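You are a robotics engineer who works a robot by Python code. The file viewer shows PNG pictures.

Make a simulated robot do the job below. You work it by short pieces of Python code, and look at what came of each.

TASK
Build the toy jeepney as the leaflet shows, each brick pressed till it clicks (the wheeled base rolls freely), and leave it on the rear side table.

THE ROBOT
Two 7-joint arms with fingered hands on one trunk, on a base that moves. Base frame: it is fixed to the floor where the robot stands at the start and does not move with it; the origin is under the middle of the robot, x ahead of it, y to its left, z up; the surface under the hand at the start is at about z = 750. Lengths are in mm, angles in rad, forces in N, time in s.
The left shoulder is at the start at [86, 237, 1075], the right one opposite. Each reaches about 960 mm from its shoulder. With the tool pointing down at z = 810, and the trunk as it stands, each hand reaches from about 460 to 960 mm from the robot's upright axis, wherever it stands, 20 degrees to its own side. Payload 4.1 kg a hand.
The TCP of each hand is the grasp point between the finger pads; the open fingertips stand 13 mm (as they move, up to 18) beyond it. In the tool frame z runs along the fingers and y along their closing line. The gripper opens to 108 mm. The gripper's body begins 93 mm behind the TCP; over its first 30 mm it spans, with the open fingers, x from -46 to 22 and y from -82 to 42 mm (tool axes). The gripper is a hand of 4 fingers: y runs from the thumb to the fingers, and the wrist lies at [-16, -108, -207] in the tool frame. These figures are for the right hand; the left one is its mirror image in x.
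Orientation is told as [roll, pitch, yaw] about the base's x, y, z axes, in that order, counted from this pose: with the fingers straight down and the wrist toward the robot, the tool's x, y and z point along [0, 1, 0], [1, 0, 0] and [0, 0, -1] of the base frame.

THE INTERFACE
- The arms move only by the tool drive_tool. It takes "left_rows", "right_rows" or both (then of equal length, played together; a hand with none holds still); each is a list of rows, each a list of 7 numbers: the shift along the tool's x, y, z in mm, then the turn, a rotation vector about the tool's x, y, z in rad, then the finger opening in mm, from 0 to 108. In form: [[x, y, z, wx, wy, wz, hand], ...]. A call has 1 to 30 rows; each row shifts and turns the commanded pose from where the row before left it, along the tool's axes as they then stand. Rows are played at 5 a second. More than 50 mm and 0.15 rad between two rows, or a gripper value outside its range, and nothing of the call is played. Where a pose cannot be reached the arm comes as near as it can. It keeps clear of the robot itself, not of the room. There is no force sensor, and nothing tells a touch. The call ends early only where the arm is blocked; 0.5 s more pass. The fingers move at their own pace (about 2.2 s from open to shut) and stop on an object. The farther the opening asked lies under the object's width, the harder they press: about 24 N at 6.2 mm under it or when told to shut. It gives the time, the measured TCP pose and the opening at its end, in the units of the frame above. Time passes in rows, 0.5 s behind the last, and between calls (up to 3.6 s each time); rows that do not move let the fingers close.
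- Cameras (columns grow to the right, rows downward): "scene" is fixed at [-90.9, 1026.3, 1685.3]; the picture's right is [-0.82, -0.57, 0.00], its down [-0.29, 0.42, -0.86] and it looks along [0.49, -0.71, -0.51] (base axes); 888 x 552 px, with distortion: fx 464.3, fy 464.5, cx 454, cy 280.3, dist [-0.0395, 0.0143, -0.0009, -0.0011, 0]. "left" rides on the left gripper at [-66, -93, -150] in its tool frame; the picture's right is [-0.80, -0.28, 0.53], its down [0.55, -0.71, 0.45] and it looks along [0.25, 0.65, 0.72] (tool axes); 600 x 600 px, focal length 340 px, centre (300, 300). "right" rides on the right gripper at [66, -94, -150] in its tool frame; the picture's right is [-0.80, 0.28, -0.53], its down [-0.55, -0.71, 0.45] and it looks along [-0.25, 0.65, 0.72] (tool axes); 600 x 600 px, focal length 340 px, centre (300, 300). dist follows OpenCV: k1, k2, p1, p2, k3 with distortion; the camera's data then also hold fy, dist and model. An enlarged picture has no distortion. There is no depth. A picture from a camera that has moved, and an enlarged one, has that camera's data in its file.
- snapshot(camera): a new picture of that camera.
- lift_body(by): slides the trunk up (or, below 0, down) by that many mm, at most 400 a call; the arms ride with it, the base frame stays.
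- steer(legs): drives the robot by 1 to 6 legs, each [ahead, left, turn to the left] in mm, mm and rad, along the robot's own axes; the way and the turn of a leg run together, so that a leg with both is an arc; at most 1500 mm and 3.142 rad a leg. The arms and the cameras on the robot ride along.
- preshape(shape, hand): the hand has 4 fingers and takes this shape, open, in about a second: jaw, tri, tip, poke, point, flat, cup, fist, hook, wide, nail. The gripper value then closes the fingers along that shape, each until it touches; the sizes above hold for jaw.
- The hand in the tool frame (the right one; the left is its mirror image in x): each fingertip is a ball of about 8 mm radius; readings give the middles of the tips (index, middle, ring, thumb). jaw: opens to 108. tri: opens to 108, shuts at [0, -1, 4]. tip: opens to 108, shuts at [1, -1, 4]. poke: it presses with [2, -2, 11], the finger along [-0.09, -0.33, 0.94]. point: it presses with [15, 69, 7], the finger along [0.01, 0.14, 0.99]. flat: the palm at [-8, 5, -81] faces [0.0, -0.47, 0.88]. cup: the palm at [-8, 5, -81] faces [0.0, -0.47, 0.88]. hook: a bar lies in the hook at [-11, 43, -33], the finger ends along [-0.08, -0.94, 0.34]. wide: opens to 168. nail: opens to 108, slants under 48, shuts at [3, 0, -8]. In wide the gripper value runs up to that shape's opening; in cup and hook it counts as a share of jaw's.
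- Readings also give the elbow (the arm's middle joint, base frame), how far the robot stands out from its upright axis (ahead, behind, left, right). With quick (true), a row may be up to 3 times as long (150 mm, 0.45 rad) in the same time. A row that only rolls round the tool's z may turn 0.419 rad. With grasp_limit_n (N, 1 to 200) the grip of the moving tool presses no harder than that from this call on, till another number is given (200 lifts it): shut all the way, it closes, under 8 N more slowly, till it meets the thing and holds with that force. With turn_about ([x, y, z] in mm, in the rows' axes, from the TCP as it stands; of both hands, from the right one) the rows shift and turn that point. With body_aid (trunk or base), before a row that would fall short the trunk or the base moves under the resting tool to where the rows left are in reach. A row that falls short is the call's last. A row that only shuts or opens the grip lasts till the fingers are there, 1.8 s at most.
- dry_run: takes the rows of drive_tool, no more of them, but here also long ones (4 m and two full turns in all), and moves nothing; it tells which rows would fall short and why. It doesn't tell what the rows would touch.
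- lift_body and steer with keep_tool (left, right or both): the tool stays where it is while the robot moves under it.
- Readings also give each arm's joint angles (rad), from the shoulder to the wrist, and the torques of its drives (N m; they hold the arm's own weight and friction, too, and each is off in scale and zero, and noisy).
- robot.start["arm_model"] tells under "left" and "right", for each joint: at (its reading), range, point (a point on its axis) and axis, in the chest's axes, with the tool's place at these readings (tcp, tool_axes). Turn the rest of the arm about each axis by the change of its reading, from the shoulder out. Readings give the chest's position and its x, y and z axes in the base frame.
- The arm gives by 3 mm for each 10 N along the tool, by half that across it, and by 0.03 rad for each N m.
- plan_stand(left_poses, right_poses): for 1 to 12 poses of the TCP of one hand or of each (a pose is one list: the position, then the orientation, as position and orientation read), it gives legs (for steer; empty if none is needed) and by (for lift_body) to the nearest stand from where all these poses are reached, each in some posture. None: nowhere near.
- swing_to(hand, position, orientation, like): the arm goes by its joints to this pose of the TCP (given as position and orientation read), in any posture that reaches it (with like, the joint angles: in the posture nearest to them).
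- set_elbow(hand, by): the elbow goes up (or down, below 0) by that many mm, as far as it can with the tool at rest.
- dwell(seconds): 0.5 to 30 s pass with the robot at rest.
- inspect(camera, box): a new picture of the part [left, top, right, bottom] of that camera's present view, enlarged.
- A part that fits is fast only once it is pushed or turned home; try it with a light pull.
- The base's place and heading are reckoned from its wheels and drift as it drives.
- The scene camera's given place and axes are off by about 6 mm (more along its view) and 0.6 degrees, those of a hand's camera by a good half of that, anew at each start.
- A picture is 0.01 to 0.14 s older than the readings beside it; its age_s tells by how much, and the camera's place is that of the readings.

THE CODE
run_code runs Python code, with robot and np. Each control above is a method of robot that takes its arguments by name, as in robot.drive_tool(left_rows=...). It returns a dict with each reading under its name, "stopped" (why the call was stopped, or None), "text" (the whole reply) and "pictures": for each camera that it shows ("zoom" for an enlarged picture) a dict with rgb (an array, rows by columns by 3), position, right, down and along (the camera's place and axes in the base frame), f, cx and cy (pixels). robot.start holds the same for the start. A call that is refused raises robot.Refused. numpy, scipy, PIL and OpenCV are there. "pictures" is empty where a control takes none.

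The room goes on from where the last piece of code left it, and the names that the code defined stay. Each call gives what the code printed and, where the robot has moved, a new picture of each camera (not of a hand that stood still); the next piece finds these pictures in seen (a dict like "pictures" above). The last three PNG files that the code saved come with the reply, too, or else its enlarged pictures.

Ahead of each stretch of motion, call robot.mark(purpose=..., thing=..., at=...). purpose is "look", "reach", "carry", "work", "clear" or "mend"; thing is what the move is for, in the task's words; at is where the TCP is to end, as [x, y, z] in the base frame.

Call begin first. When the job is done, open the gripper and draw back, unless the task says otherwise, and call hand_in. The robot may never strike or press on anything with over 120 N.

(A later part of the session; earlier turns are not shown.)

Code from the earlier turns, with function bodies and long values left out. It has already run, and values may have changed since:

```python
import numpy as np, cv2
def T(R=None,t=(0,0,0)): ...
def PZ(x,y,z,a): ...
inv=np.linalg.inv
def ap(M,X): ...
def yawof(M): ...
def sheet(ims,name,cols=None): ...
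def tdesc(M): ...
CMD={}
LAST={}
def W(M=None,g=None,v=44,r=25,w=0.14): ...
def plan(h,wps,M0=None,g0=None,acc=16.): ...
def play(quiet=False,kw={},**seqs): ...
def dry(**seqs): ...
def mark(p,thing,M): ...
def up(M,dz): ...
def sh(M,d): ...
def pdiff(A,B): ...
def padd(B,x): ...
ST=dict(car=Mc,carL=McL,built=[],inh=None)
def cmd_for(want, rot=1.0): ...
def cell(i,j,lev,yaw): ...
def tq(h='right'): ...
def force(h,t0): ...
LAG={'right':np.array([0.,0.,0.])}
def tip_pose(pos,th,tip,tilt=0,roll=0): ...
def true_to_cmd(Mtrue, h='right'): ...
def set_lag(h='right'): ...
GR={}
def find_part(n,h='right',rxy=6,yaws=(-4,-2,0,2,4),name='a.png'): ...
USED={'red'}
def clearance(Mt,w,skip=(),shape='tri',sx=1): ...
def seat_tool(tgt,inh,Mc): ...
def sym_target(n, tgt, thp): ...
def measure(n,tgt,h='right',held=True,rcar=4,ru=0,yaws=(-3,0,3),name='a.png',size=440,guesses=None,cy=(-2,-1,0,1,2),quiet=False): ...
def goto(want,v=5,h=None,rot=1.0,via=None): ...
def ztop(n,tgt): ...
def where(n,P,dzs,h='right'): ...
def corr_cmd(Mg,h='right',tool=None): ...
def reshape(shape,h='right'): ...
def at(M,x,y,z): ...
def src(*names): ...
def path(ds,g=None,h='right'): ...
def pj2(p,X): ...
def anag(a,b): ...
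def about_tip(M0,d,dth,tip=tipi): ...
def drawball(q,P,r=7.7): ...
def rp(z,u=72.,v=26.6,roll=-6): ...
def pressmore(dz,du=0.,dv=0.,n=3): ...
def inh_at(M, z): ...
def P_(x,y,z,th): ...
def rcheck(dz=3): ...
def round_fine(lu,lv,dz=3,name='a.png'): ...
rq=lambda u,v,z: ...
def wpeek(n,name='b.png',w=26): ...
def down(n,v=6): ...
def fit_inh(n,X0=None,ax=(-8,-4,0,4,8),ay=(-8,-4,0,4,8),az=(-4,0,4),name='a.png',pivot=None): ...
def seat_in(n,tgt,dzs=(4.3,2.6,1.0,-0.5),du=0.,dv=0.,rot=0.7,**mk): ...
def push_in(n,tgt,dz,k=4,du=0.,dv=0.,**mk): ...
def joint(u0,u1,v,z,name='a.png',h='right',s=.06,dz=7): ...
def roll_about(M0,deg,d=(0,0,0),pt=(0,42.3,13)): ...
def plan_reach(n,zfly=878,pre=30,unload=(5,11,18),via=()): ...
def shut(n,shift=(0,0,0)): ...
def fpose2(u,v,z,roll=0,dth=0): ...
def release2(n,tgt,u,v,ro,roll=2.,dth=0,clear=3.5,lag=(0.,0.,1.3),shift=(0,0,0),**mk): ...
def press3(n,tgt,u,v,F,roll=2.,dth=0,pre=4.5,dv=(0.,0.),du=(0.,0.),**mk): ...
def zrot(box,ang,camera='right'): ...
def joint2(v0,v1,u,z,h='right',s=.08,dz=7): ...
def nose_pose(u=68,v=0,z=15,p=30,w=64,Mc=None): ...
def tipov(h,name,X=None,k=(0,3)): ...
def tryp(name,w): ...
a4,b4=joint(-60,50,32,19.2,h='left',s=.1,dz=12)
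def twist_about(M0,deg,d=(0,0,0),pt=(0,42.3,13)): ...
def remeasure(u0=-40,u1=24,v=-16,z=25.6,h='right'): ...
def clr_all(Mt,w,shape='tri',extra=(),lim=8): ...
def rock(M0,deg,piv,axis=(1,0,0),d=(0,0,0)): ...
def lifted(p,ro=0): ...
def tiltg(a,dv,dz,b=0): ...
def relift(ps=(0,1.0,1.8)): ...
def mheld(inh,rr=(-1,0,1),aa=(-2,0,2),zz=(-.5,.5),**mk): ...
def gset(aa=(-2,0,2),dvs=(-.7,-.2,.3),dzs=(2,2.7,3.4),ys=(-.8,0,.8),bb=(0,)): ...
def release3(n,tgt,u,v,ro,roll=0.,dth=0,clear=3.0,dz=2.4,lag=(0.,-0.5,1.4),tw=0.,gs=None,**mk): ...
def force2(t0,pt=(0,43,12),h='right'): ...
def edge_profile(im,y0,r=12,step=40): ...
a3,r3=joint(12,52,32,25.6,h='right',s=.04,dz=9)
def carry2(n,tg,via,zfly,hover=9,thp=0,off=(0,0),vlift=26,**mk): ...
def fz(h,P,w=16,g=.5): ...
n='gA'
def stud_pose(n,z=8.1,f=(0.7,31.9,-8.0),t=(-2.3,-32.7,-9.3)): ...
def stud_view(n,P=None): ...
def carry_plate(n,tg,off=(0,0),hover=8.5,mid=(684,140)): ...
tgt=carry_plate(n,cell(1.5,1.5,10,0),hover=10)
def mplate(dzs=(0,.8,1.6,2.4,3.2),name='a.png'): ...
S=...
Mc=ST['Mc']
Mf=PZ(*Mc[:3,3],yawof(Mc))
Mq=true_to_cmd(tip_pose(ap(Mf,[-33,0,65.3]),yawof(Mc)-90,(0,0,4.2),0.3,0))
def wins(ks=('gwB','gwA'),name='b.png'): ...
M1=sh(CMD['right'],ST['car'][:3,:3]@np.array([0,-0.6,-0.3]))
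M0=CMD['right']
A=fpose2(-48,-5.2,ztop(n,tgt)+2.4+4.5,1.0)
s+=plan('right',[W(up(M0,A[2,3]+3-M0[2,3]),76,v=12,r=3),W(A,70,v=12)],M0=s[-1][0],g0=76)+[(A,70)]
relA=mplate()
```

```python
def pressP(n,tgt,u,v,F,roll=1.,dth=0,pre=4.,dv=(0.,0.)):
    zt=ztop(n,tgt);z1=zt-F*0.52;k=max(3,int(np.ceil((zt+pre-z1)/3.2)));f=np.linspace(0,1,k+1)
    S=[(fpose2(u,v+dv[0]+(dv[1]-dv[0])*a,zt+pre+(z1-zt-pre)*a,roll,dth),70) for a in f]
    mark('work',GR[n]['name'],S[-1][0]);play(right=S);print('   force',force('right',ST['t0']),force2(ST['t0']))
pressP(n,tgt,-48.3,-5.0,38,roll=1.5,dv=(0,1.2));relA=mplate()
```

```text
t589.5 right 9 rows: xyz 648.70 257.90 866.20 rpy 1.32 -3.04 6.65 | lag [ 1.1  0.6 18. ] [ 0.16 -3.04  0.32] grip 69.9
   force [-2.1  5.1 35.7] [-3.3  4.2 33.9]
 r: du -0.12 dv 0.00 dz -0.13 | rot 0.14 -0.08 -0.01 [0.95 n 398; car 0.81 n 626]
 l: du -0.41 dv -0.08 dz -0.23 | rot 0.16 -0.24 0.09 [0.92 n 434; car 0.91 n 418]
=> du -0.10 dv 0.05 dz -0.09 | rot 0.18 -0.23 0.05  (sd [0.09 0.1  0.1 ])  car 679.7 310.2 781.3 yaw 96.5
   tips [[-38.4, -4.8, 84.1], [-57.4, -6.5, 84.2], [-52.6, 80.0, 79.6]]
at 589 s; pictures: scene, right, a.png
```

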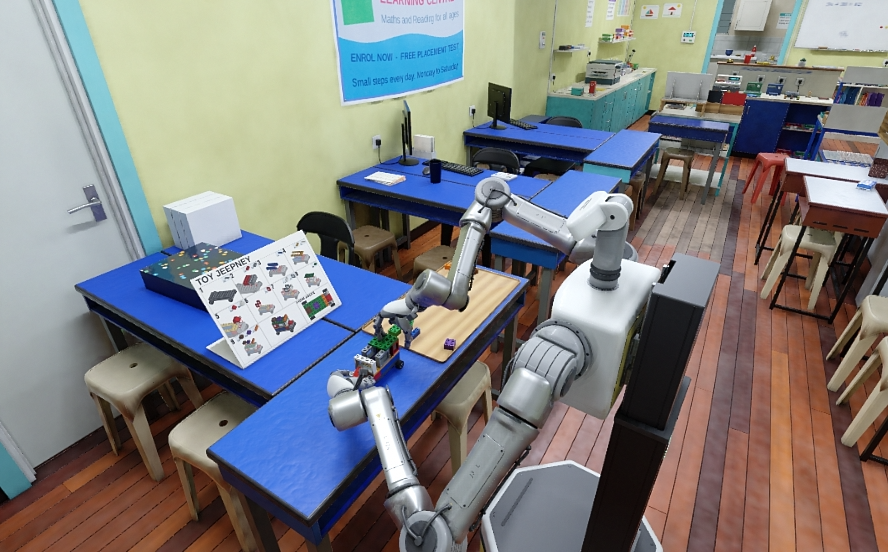

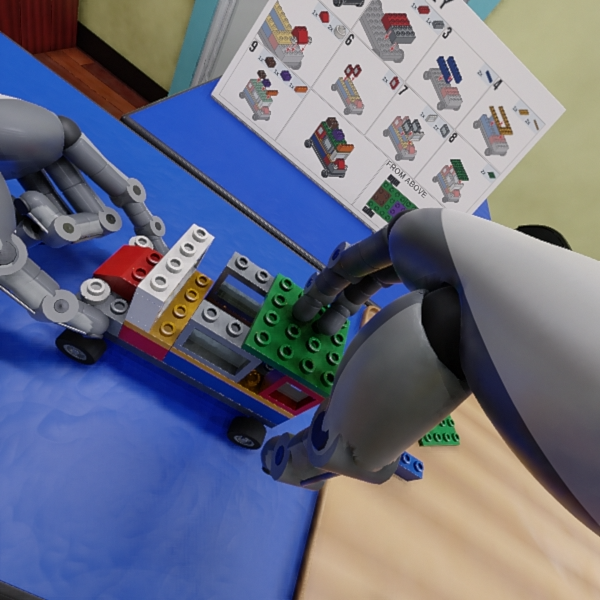

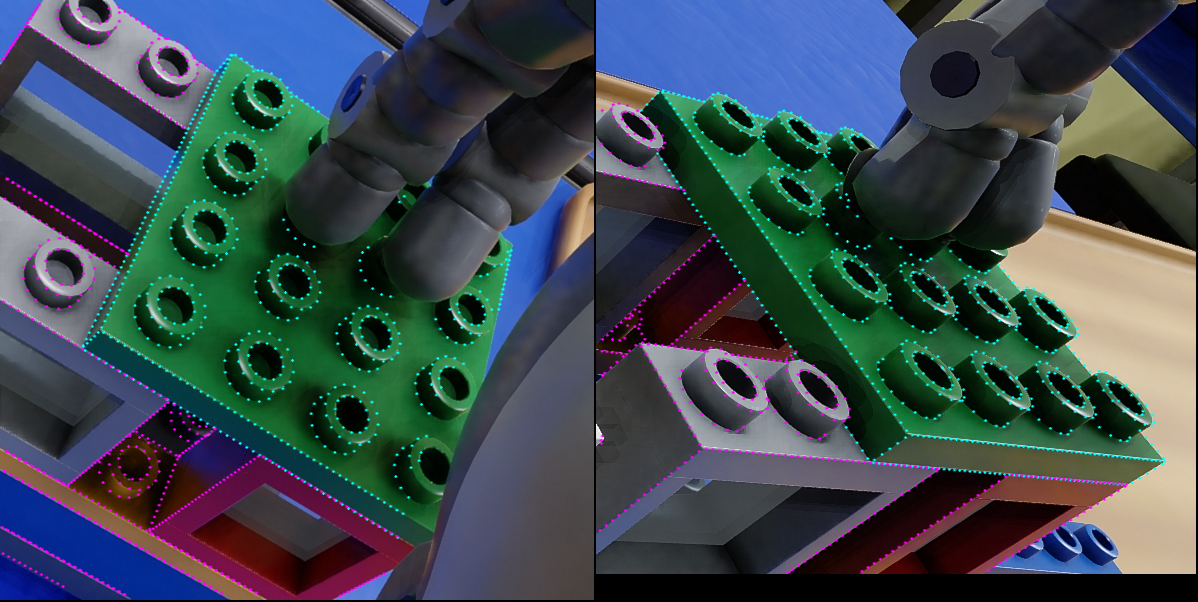

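```python
a,_=joint(-84,-8,32,64,s=.07,dz=8);a2,_=joint(-84,-8,32,64,h='left',s=.07,dz=8)
a3,_=joint2(-36,36,-16,64,h='left',s=.07) if 's' in joint2.__code__.co_varnames else joint2(-36,36,-16,64,h='left')
a4,_=joint2(-36,36,-16,64,h='right',s=.07) if 's' in joint2.__code__.co_varnames else joint2(-36,36,-16,64,h='right')
sheet([a,a2,a3,a4],'a.png',cols=1)
wins(('gwB','gwA','white'),name=None)
```

```text
Traceback (most recent call last):
  File "code360", line 2, in <module>
    a3,_=joint2(-36,36,-16,64,h='left',s=.07) if 's' in joint2.__code__.co_varnames else joint2(-36,36,-16,64,h='left')
    ^^^^
ValueError: too many values to unpack (expected 2)
at 589 s; pictures: 2866_zoom.png, 2867_zoom.png, 2868_zoom.png
```

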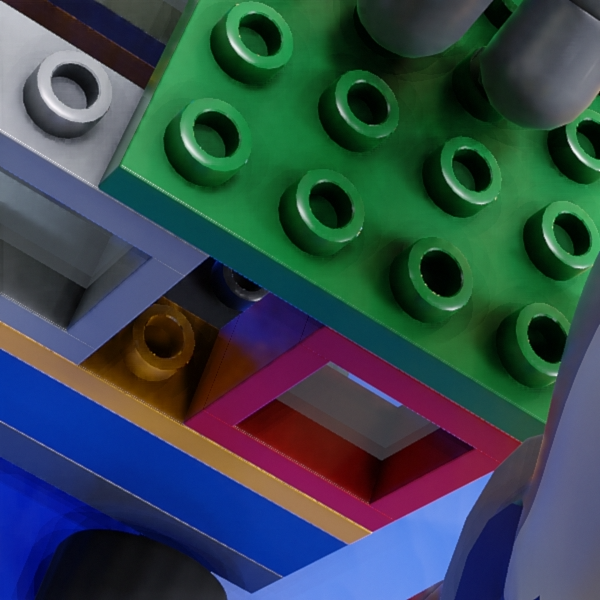

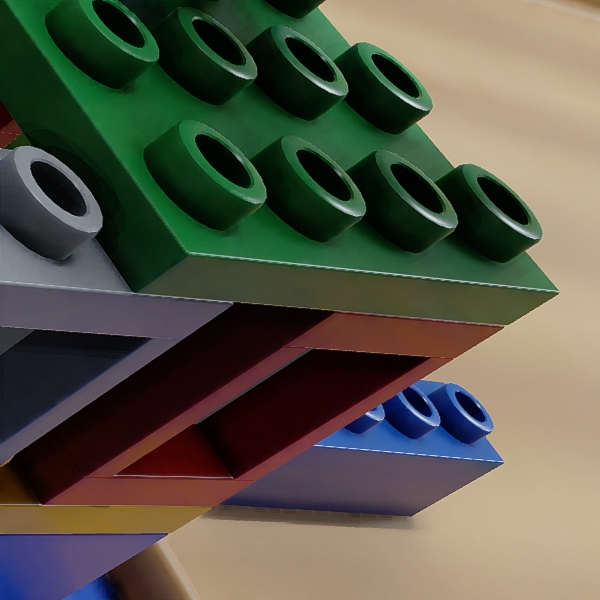

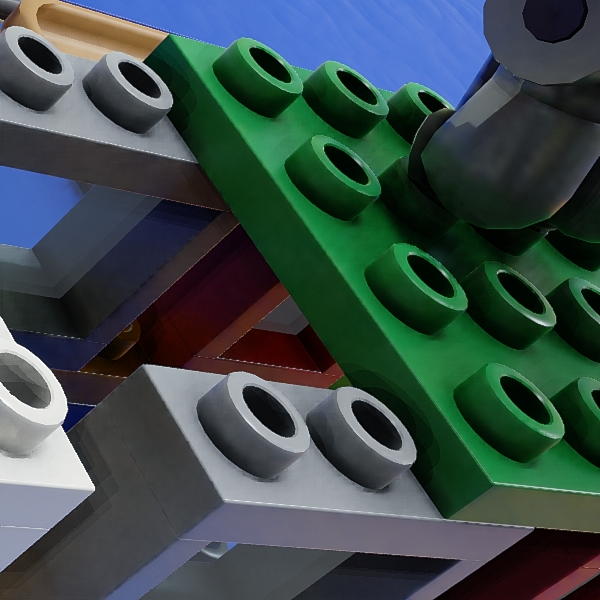

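```python
wins(('gwB','gwA','white'),name=None)
a3=joint2(-36,36,-16,64,h='left');a4=joint2(-36,36,-16,64,h='right')
sheet([a,a2,a3,a4],'a.png',cols=1)
```

```text
gwB
 r: du -0.14 dv -0.72 dz -0.69 | rot -0.16 0.01 -0.12 [0.98 n 155; car 0.81 n 613]
 l: du -0.92 dv -0.94 dz -0.60 | rot -0.31 0.07 -0.47 [0.94 n 132; car 0.88 n 395]
=> du -0.12 dv -0.32 dz -0.21 | rot -0.19 -0.02 -0.14  (sd [0.12 0.22 0.15])  car 679.6 310.2 781.3 yaw 96.5
   tips [[-38.4, -4.9, 84.1], [-57.4, -6.5, 84.1], [-52.5, 80.0, 79.6]]
   stud tops [[7.86, -24.22, 67.39], [-24.14, -24.14, 67.38]]
gwA
 r: du 0.07 dv -0.30 dz -0.10 | rot -0.50 -0.20 -0.02 [0.91 n 258; car 0.88 n 551]
 l: du -0.70 dv -0.17 dz -0.29 | rot 0.01 0.11 -0.16 [0.95 n 209; car 0.90 n 394]
=> du 0.02 dv -0.05 dz 0.07 | rot -0.26 -0.06 -0.04  (sd [0.11 0.09 0.12])  car 679.2 310.2 781.4 yaw 96.4
   tips [[-38.4, -4.9, 84.1], [-57.4, -6.6, 84.1], [-52.7, 79.9, 79.0]]
   stud tops [[7.97, 24.13, 67.68], [-24.03, 24.15, 67.65]]
white
 r: du 0.04 dv -0.48 dz -0.40 | rot -0.14 0.05 0.03 [0.95 n 291; car 0.84 n 502]
 l: du -0.33 dv -0.23 dz -0.20 | rot 0.14 0.16 0.08 [0.97 n 291; car 0.89 n 431]
=> du -0.08 dv -0.06 dz -0.04 | rot 0.12 0.13 0.05  (sd [0.1 0.1 0.1])  car 679.2 310.1 781.4 yaw 96.4
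   tips [[-38.4, -5.0, 84.0], [-57.4, -6.7, 84.0], [-52.8, 79.8, 79.0]]
   stud tops [[40.03, -16.15, 67.52], [40.0, 15.85, 67.59]]
sockets [[-24.12, 24.07, 64.08], [-24.08, -23.93, 63.92], [-72.12, 24.03, 63.89], [-72.08, -23.97, 63.73]]
at 589 s; pictures: a.png
```

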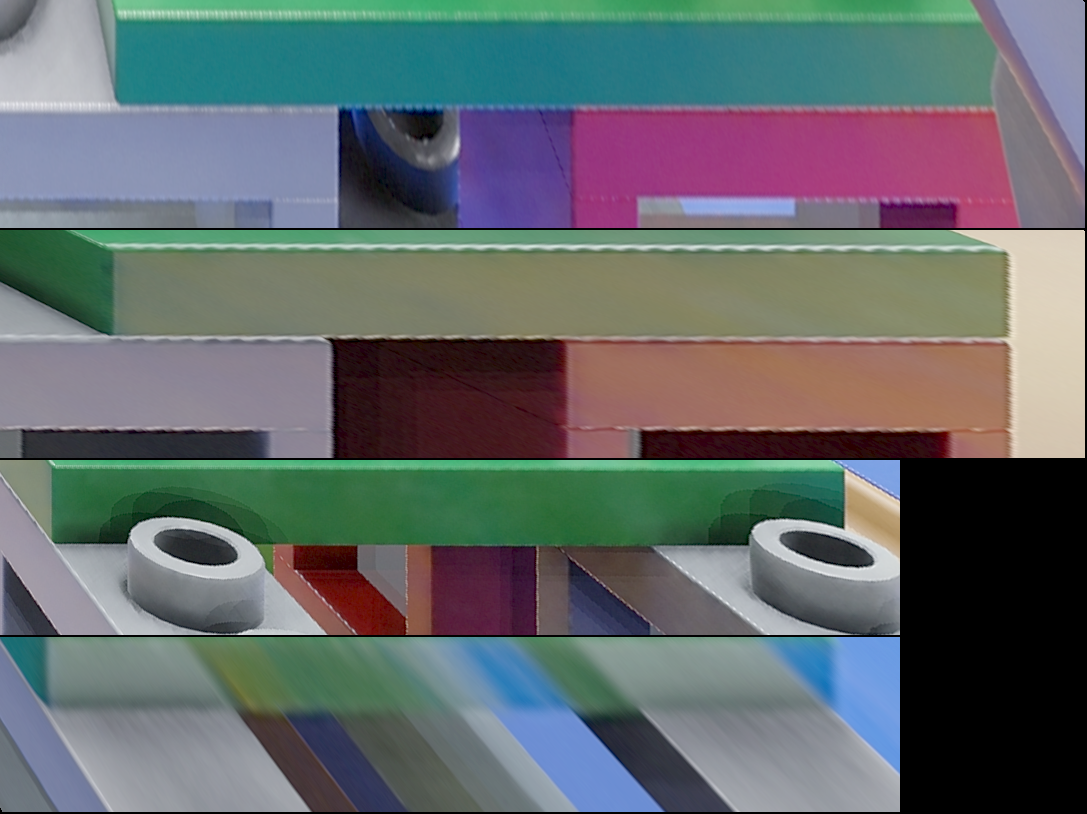

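```python
ST['built'].append(('gA',tgt.copy()));tgtA=tgt.copy()
n='gB';GR[n]=dict(name='green 4x4 plate',th=31,z=8.2,w=43,open=48,shape='nail',off=(0,0))
Mg=stud_pose(n,7.8);print(tdesc(Mg),clearance(Mg,48,(n,),'nail'))
M0=CMD['right'];mark('reach',GR[n]['name'],Mg)
s1=[(sh(M0,ST['car'][:3,:3]@np.array([0,dv,z])),70) for dv,z in((0,4),(0,8),(-.2,12),(-.4,16),(-.6,21),(-.6,29),(-.6,38))]
Mpre=up(Mg,20)
s2=plan('right',[W(at(s1[-1][0],700,170,886),70,r=40),W(up(Mpre,50),48,r=25),W(Mpre,48,v=20)],M0=s1[-1][0],g0=90)
d=dry(right=s1+s2);print(len(s2),d[:22]);assert d.startswith('every')
play(right=s1,quiet=True);reshape('nail')
r_=measure('gA',tgtA,held=False,size=500,name='b.png')
play(right=s2);print(LAST['right_fingertips'],LAST['right_gripper_width']);print(find_part(n,rxy=8))
```

```text
xyz 785.55 52.39 759.62 rpy 0.00 0.00 28.79 []
10 every row is in reach

 r: du -0.12 dv -0.16 dz -0.49 | rot 0.06 -0.28 -0.06 [0.95 n 577; car 0.79 n 545]
 l: du -0.29 dv -0.05 dz -0.10 | rot 0.12 -0.13 0.06 [0.95 n 502; car 0.89 n 415]
=> du -0.02 dv 0.07 dz -0.06 | rot 0.17 -0.24 -0.01  (sd [0.09 0.09 0.1 ])  car 680.6 309.0 781.0 yaw 96.2
   tips [[-47.0, -23.9, 104.3], [-60.0, 41.0, 152.5], [-56.5, 98.7, 106.4]]
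t594.8 right 10 rows: xyz 786.20 50.70 781.10 rpy 0.06 0.17 28.99 | lag [ 0.6 -1.7  1.5] [-0.03  0.18  0.2 ] grip 48.4
[[0.1, 32.3, -8.4], [-8.4, -3.5, -51.2], [-26.9, -7.5, -60.1], [-1.4, -32.0, -8.7]] 48.4
gB xyz 788.53 52.50 752.07 rpy -0.63 -0.17 -58.48 inl 0.93 n 444 med 0.08 moved [2.9 1.  0.2]
0.93
at 595 s; pictures: scene, right, b.png, a.png
```

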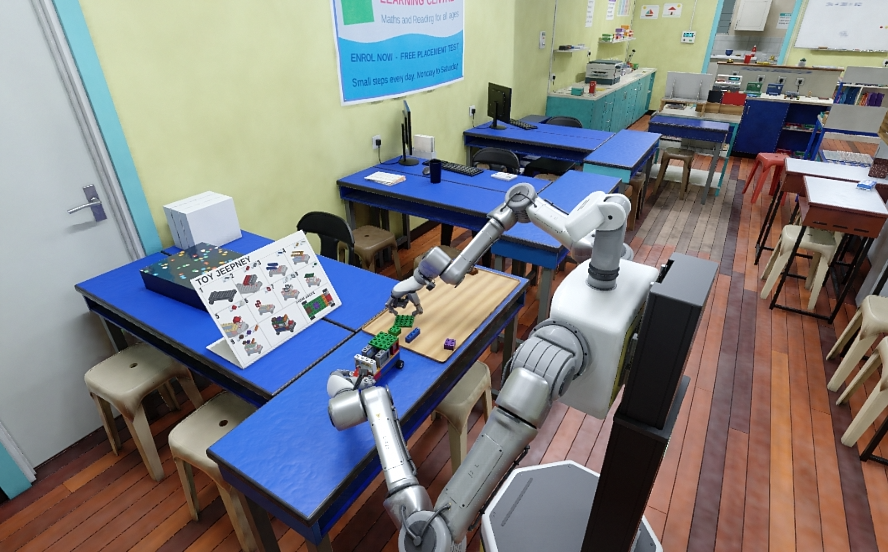

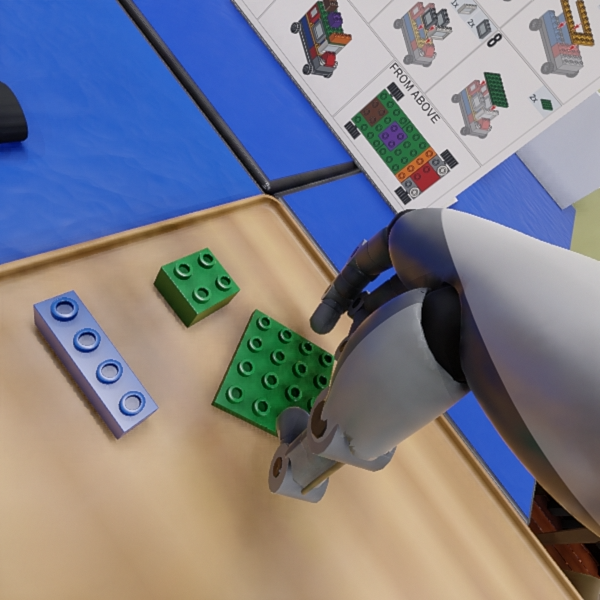

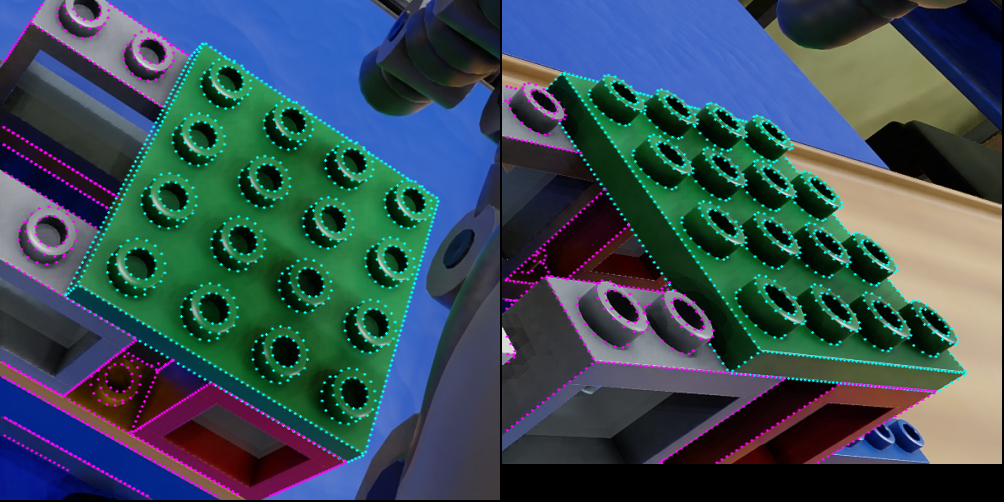

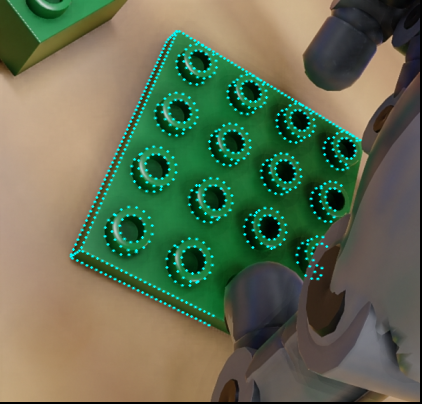

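```python
Mg=stud_pose(n,7.6,f=(-0.1,32,-8.2),t=(-2.3,-32.6,-9));Mgc=corr_cmd(Mg);mark('reach',GR[n]['name'],Mgc);ST['t0']=tq()
play(right=plan('right',[W(up(Mgc,7),48,v=10,r=2),W(Mgc,48,v=3.5)]));print('force',force('right',ST['t0']))
M=stud_view(n)
```

```text
t596.1 right 4 rows: xyz 787.70 54.70 760.80 rpy 0.06 -0.29 29.51 | lag [-0.1 -0.2  1.4] [ 0.15 -0.02  0.17] grip 48.0
force [ 2.9  2.  -1.7]
in tool xyz -2.28 -0.55 8.16 rpy 179.19 0.52 178.07 inl 0.93 n 364 med 0.07 | z 753.2 tips [[0.1, 32.3, -8.4], [-8.8, -3.7, -49.3], [-26.9, -7.5, -60.1], [-2.1, -32.7, -9.6]]
  tips in part [[-1.1, 32.7, 17.0], [-1.0, -32.3, 17.3]] open 48.0
at 596 s; pictures: scene, right, a.png, b.png
```

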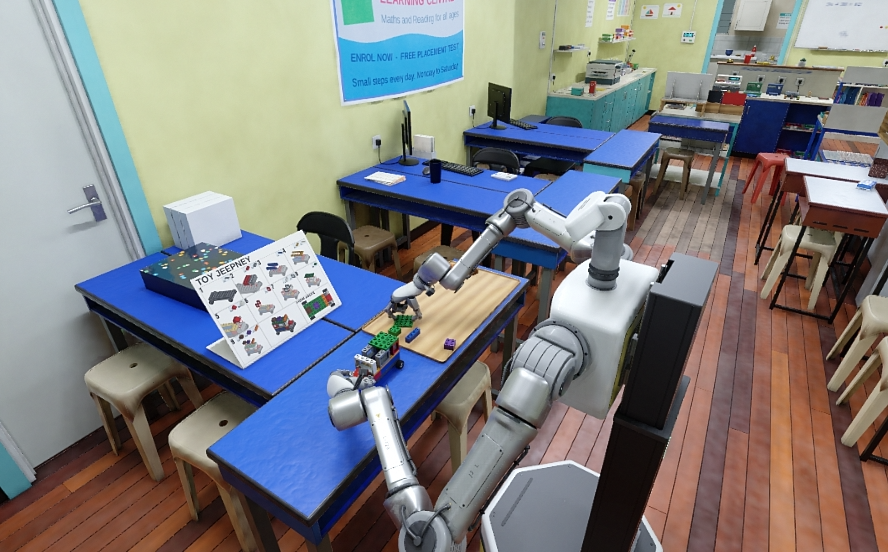

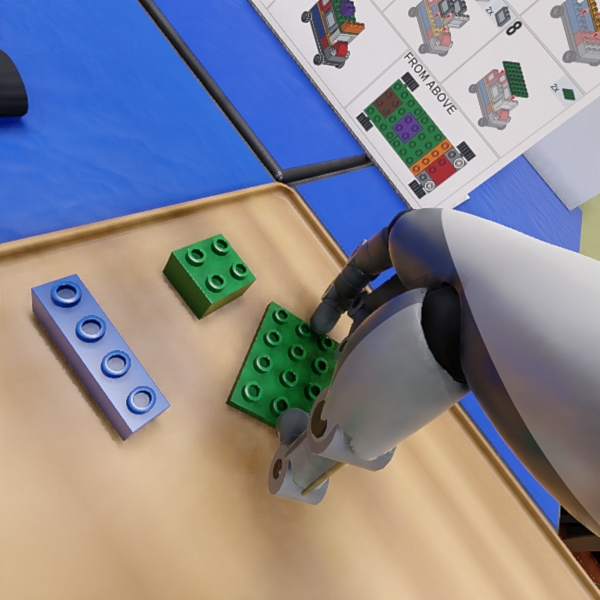

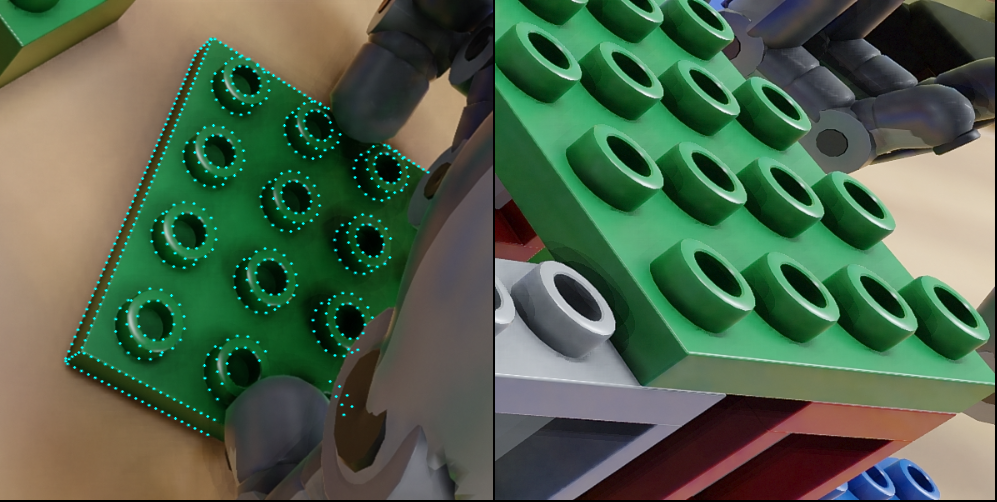

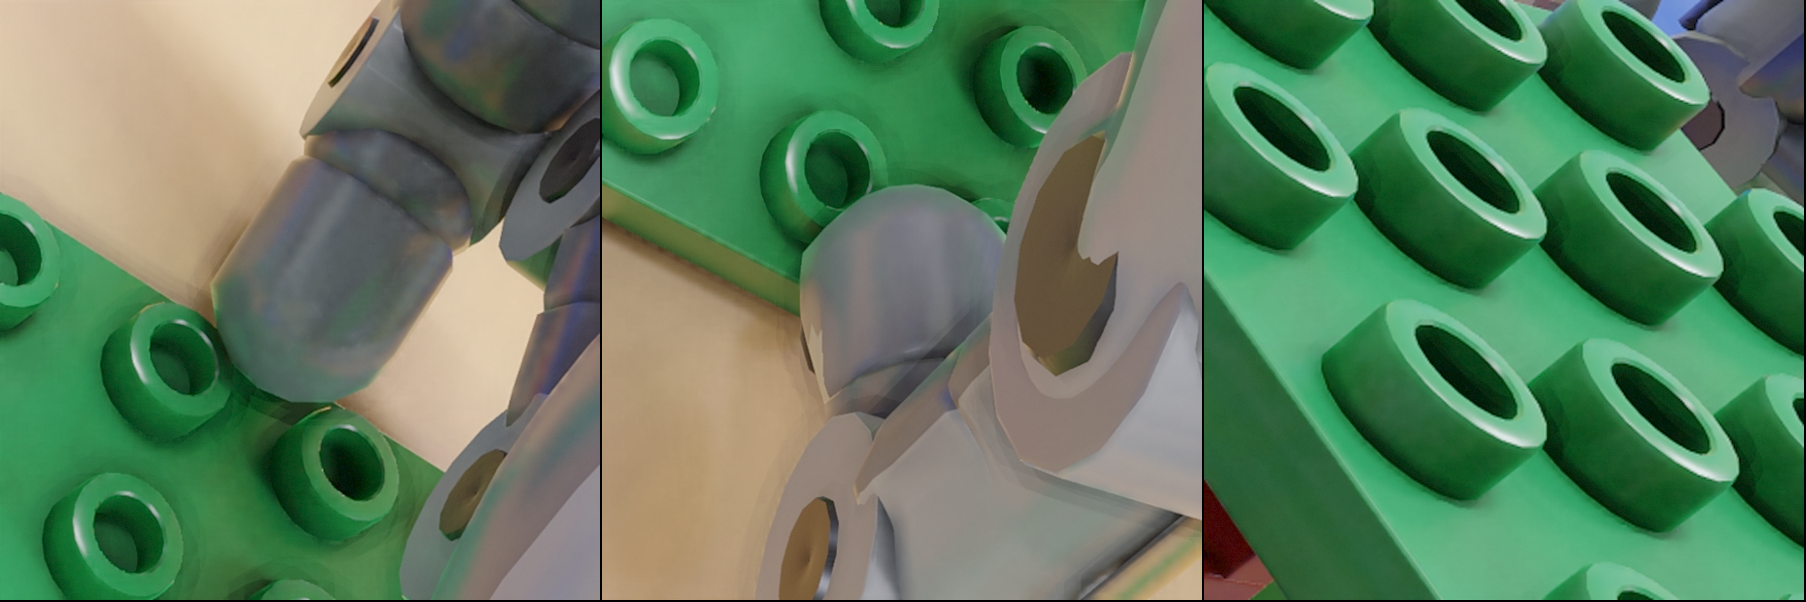

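```python
M1=CMD['right']@T(t=(-0.8,-0.1,1.8));mark('reach',GR[n]['name'],M1)
play(right=[(M1,48),(M1,48)],quiet=True);print(force('right',ST['t0']),LAST['right_fingertips'])
play(right=[(M1,0.)]*7,kw=dict(grasp_limit_n=5));print('force',force('right',ST['t0']),LAST['right_fingertips'])
P0=ST['pM'].copy();mark('carry',GR[n]['name'],up(M1,12))
play(right=[(up(M1,z),0.) for z in(1.5,3,6,11)]);print(LAST['right_fingertips'])
M=where(n,P0,(0,4,8));M=stud_view(n,M)
```

```text
[0.5 1.9 3.5] [[0.6, 31.1, -8.2], [-8.8, -3.7, -49.3], [-26.9, -7.5, -60.1], [-2.3, -32.4, -9.3]]
t599.2 right 7 rows: xyz 787.80 54.50 762.20 rpy 0.11 -0.57 29.39 | lag [-0.4  0.4  4.6] [ 0.34 -0.25  0.06] grip 45.0
force [1.8 2.5 3.4] [[0.9, 29.1, -8.3], [-9.0, -2.9, -61.7], [-26.8, -6.0, -69.5], [-2.3, -32.4, -9.3]]
t600.5 right 4 rows: xyz 787.90 54.00 769.00 rpy -0.06 -0.34 29.62 | lag [-0.3 -0.1  0.4] [ 0.08 -0.13  0.28] grip 45.0
[[0.9, 29.1, -8.3], [-8.2, -3.0, -62.0], [-26.8, -6.0, -69.5], [-2.3, -32.4, -9.3]]
gB xyz 787.97 51.98 762.48 rpy -1.09 -0.68 -58.53 inl 0.94 n 356 med 0.08 | in tool xyz -1.70 -1.39 8.08 rpy 178.68 0.78 178.10
in tool xyz -1.71 -1.39 8.06 rpy 178.67 0.80 178.09 inl 0.94 n 356 med 0.08 | z 762.5 tips [[0.9, 29.1, -8.3], [-8.2, -3.0, -62.0], [-26.8, -6.0, -69.5], [-2.3, -32.4, -9.3]]
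  tips in part [[-1.3, 30.2, 17.0], [-0.2, -31.3, 16.5]] open 45.0
at 601 s; pictures: scene, right, a.png, b.png
```

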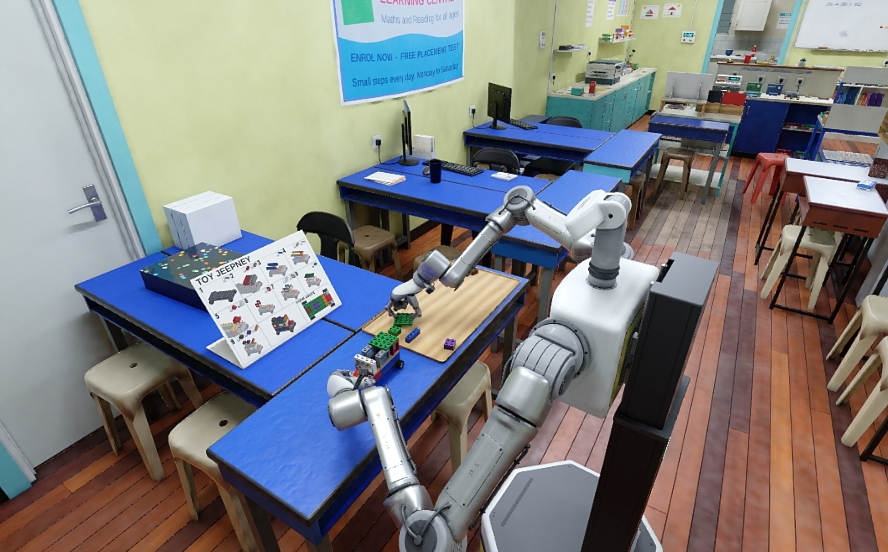

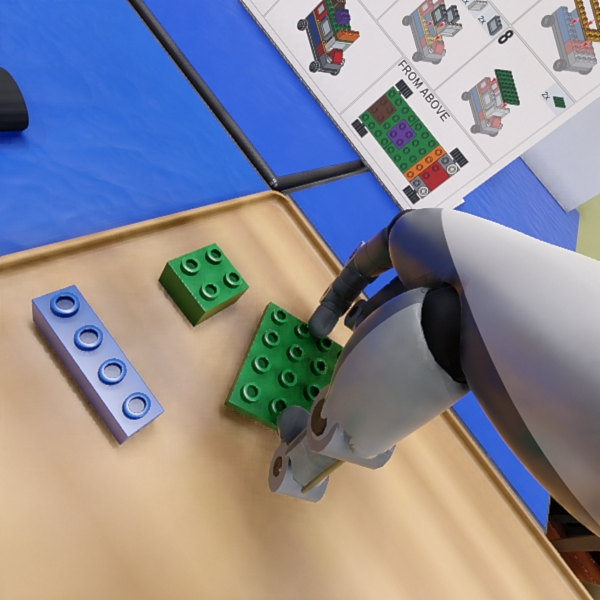

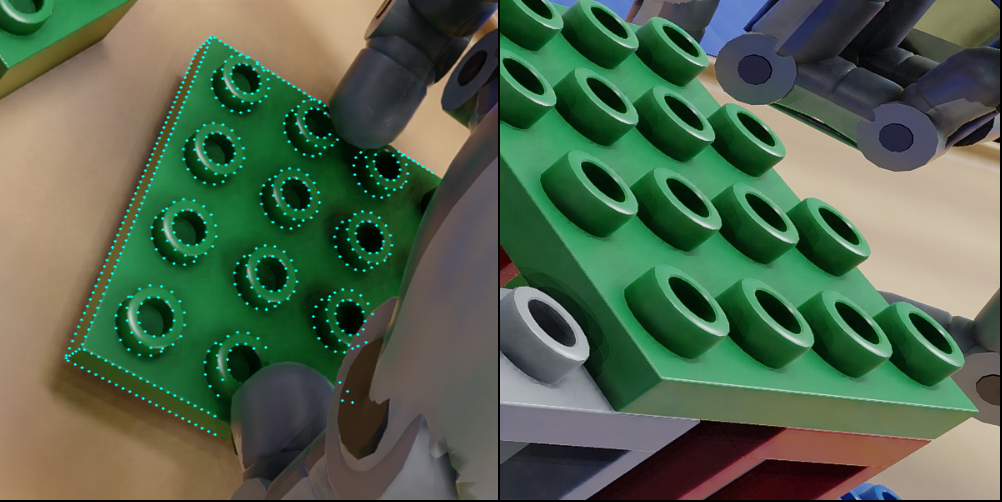

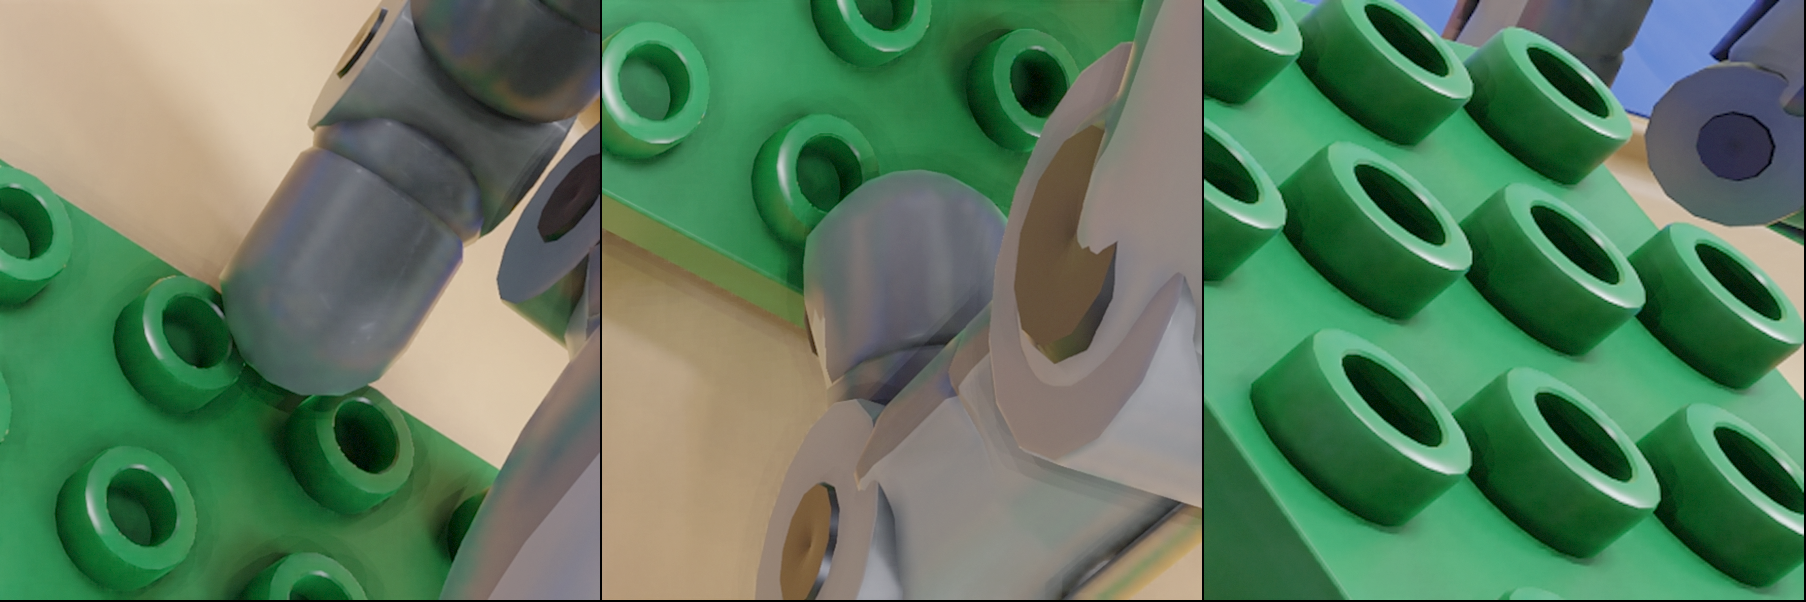

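```python
ST['inh']=inv(ST['pp']['tool'])@ST['pM'];USED.add(n);GR[n]['z']=8
tgt=sym_target(n,cell(5.5,1.5,10,0),0);ST['tgt']=tgt;Mh=seat_tool(sh(tgt,(2.2,0.6,10)),ST['inh'],ST['car']);Mh=sh(Mh,-np.array([-.5,-.8,1.8]))
M0=CMD['right'];mark('carry',GR[n]['name'],Mh);print(tdesc(Mh))
Mm=padd(M0,pdiff(Mh,M0)*.65);Mm[:3,3]=(738,195,Mh[2,3]+13)
s=plan('right',[W(up(M0,40),r=18,v=18),W(Mm,r=35,v=32),W(up(Mh,13),r=8,v=28),W(Mh,v=8)],acc=9)
d=dry(right=s);print(len(s),d[:22]);assert d.startswith('every')
for M_,g_ in s:
    C=ap(inv(ST['car'])@M_@ST['inh'],np.array([[a,b,0] for a in(-32,32) for b in(-32,32)]));print(np.round([C[:,0].min(),C[:,0].max(),C[:,1].min(),C[:,1].max(),C[:,2].min()],1))
```

```text
xyz 679.59 329.51 861.31 rpy 0.84 -1.30 4.33
16 every row is in reach

[-309.7 -224.7 -121.1  -36.1  -14.4]
[-309.7 -224.7 -121.2  -36.1    1. ]
[-301.4 -216.8 -119.1  -34.5   20.5]
[-274.9 -192.  -112.1  -29.2   33.7]
[-246.2 -165.5 -104.4  -23.7   46.2]
[-217.4 -139.   -96.7  -18.3   58.8]
[-188.5 -112.6  -88.9  -12.9   71.3]
[-159.7  -86.2  -80.5   -7.    80.6]
[-131.8  -60.3  -71.8   -0.3   84.5]
[-105.   -35.1  -62.9    7.    84.8]
[-78.3 -10.1 -54.   14.2  84.9]
[-52.4  14.2 -45.4  21.2  84.9]
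[-31.5  33.7 -38.5  26.8  85. ]
[-16.6  47.6 -33.5  30.8  84.4]
[-13.   51.  -32.2  31.8  76.7]
[-13.   51.  -32.2  31.8  72.1]
at 601 s; pictures: scene
```

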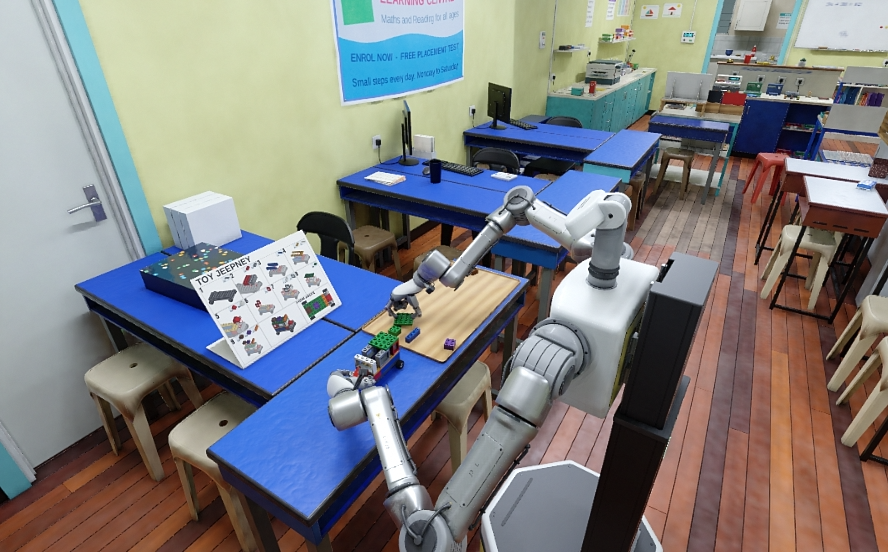

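```python
play(right=s);ST['h']='right';print(LAST['right_fingertips'],LAST['right_gripper_width'])
rel=measure(n,tgt,size=600);set_lag()
```

```text
t604.5 right 16 rows: xyz 677.60 330.80 862.50 rpy 0.69 -1.32 4.70 | lag [-2.   1.3  1.2] [-0.15 -0.03  0.36] grip 44.8
[[0.9, 29.1, -8.3], [-8.2, -3.0, -62.0], [-26.8, -6.0, -69.5], [-2.3, -32.4, -9.3]] 44.8
 r: du 3.44 dv 1.71 dz 9.14 | rot -0.44 0.87 0.41 [0.92 n 355; car 0.86 n 338]
 l: du 3.44 dv 1.65 dz 9.07 | rot -0.39 0.58 0.46 [0.93 n 423; car 0.89 n 319]
=> du 3.48 dv 1.71 dz 9.11 | rot -0.38 0.61 0.43  (sd [0.11 0.12 0.12])  car 680.6 309.3 780.5 yaw 96.2
   in hand xyz -1.79 -1.31 8.17 rpy 178.60 1.26 178.00
at 604 s; pictures: scene, right, a.png
```

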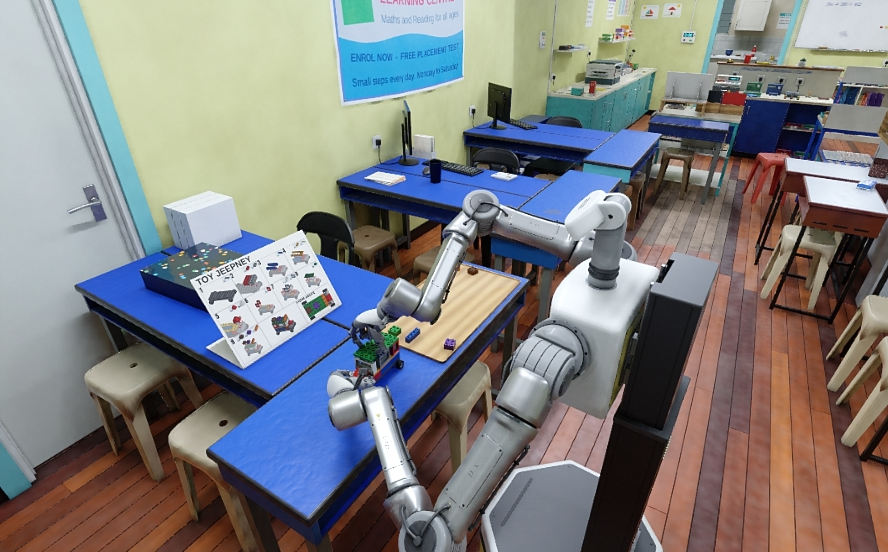

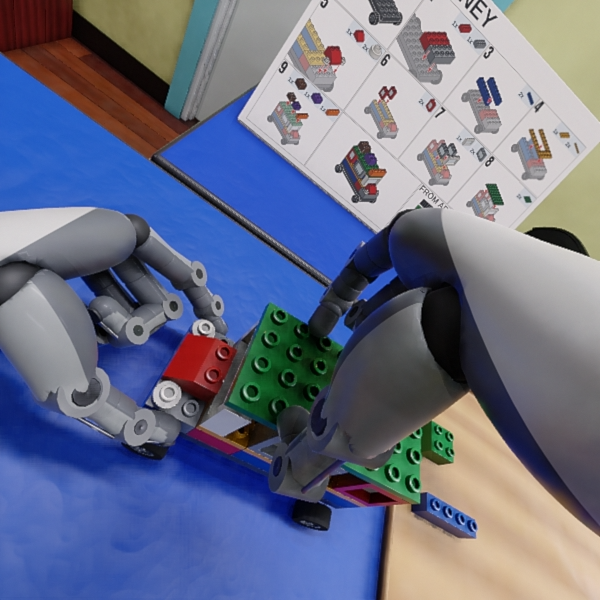

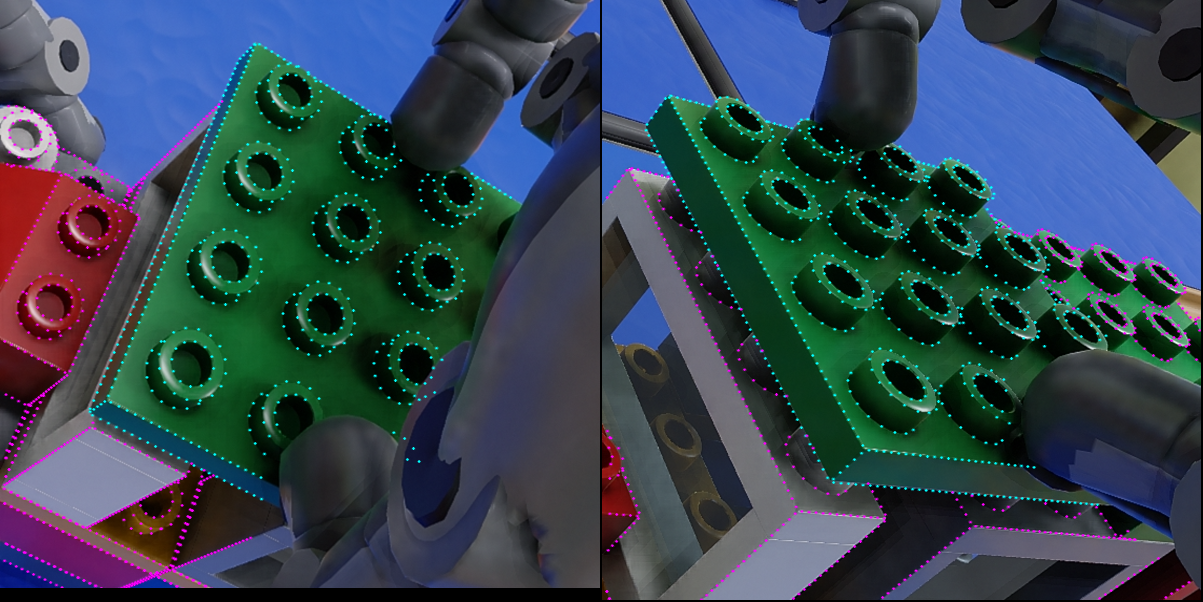

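```python
mark('carry',GR[n]['name'],cmd_for(up(tgt,3.6)))
goto(sh(tgt,(1.1,0.2,5.5)),v=6,rot=0.8);rel=measure(n,tgt,size=600);set_lag()
```

```text
t605.2 right 1 rows: xyz 680.60 325.60 859.60 rpy 1.09 -1.03 4.24 | lag [-0.8 -1.6  1.9] [-0.22 -0.07  0.26] grip 44.8
 r: du 0.21 dv -0.95 dz 5.93 | rot 0.00 0.41 -0.12 [0.94 n 355; car 0.85 n 347]
 l: du 0.12 dv -1.13 dz 5.77 | rot 0.05 0.17 -0.09 [0.94 n 421; car 0.88 n 331]
=> du 0.23 dv -1.01 dz 5.84 | rot 0.06 0.18 -0.10  (sd [0.1  0.12 0.12])  car 681.3 309.4 782.0 yaw 96.3
   in hand xyz -1.74 -1.33 8.09 rpy 178.52 1.26 178.03
at 605 s; pictures: scene, right, a.png
```

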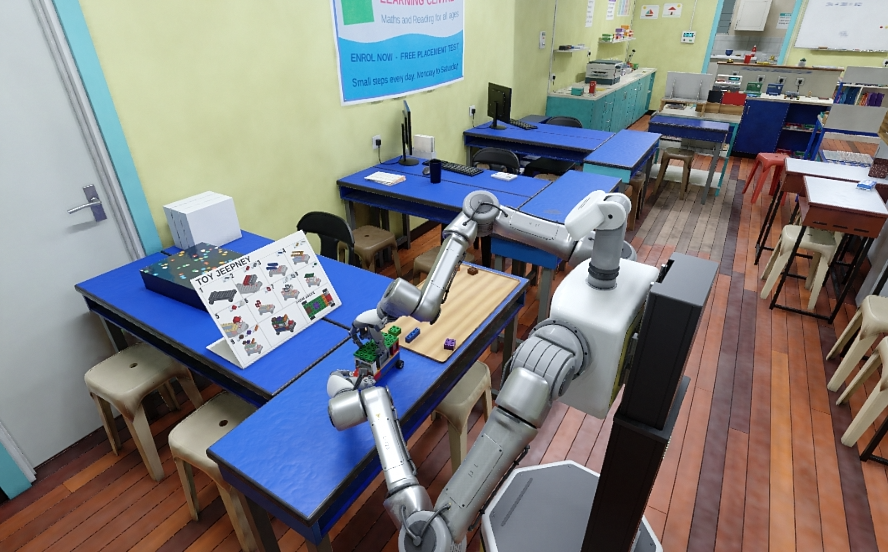

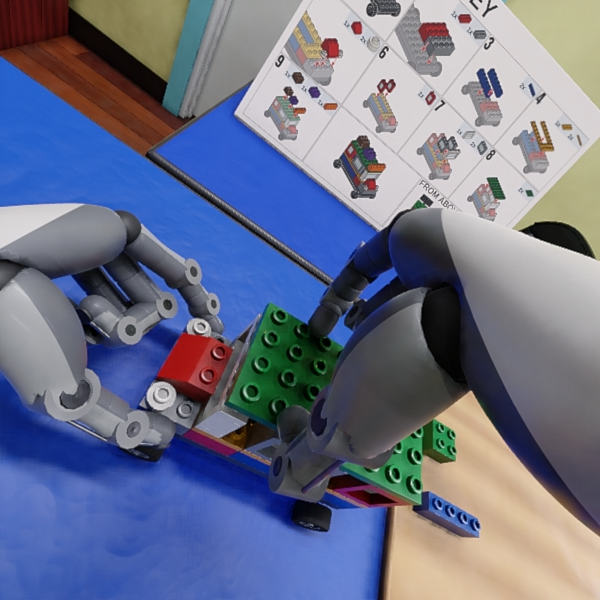

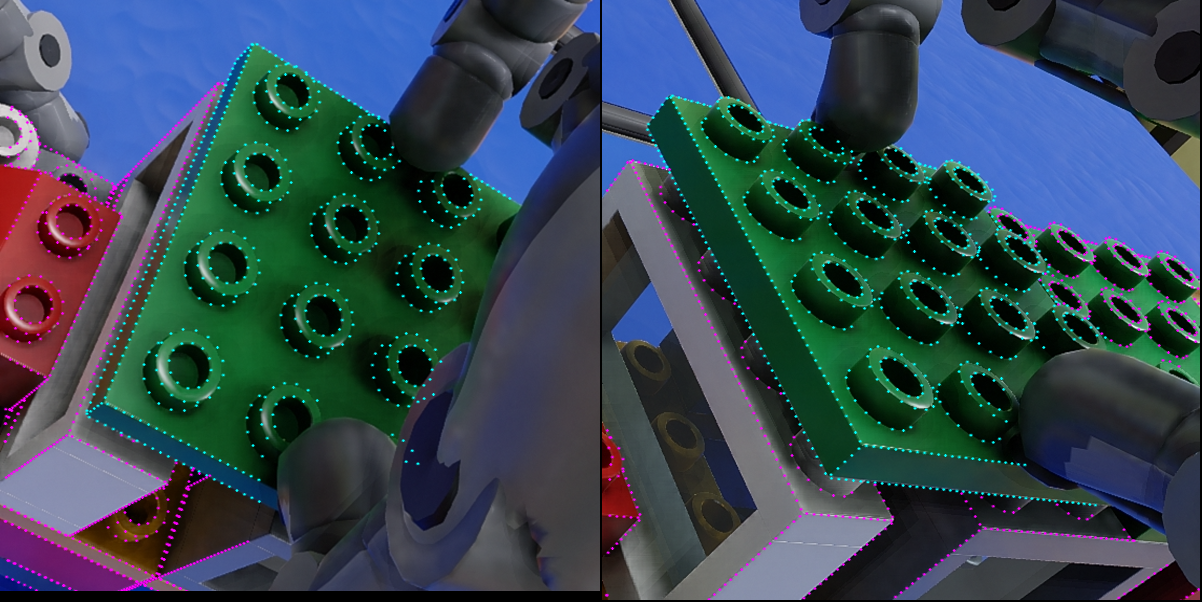

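```python
mark('work',GR[n]['name'],up(CMD['right'],-5));ST['t0']=tq().copy()
path([(0,0.5,-0.6),(-0.05,0.35,-0.7)]);rel=measure(n,tgt,size=600)
```

```text
t606.2 right 2 rows: xyz 679.20 326.80 858.30 rpy 1.09 -1.03 4.18 | lag [-1.3 -0.3  1.9] [-0.22 -0.07  0.21] grip 44.8
 r: du 0.27 dv 0.06 dz 4.44 | rot -0.06 0.49 -0.09 [0.95 n 355; car 0.85 n 332]
 l: du 0.17 dv -0.23 dz 4.15 | rot 0.05 0.12 -0.01 [0.97 n 421; car 0.87 n 326]
=> du 0.29 dv -0.06 dz 4.25 | rot 0.05 0.15 -0.05  (sd [0.1  0.12 0.12])  car 680.3 308.5 781.3 yaw 96.2
   in hand xyz -1.76 -1.25 8.21 rpy 178.51 1.22 177.99
at 606 s; pictures: scene, a.png
```

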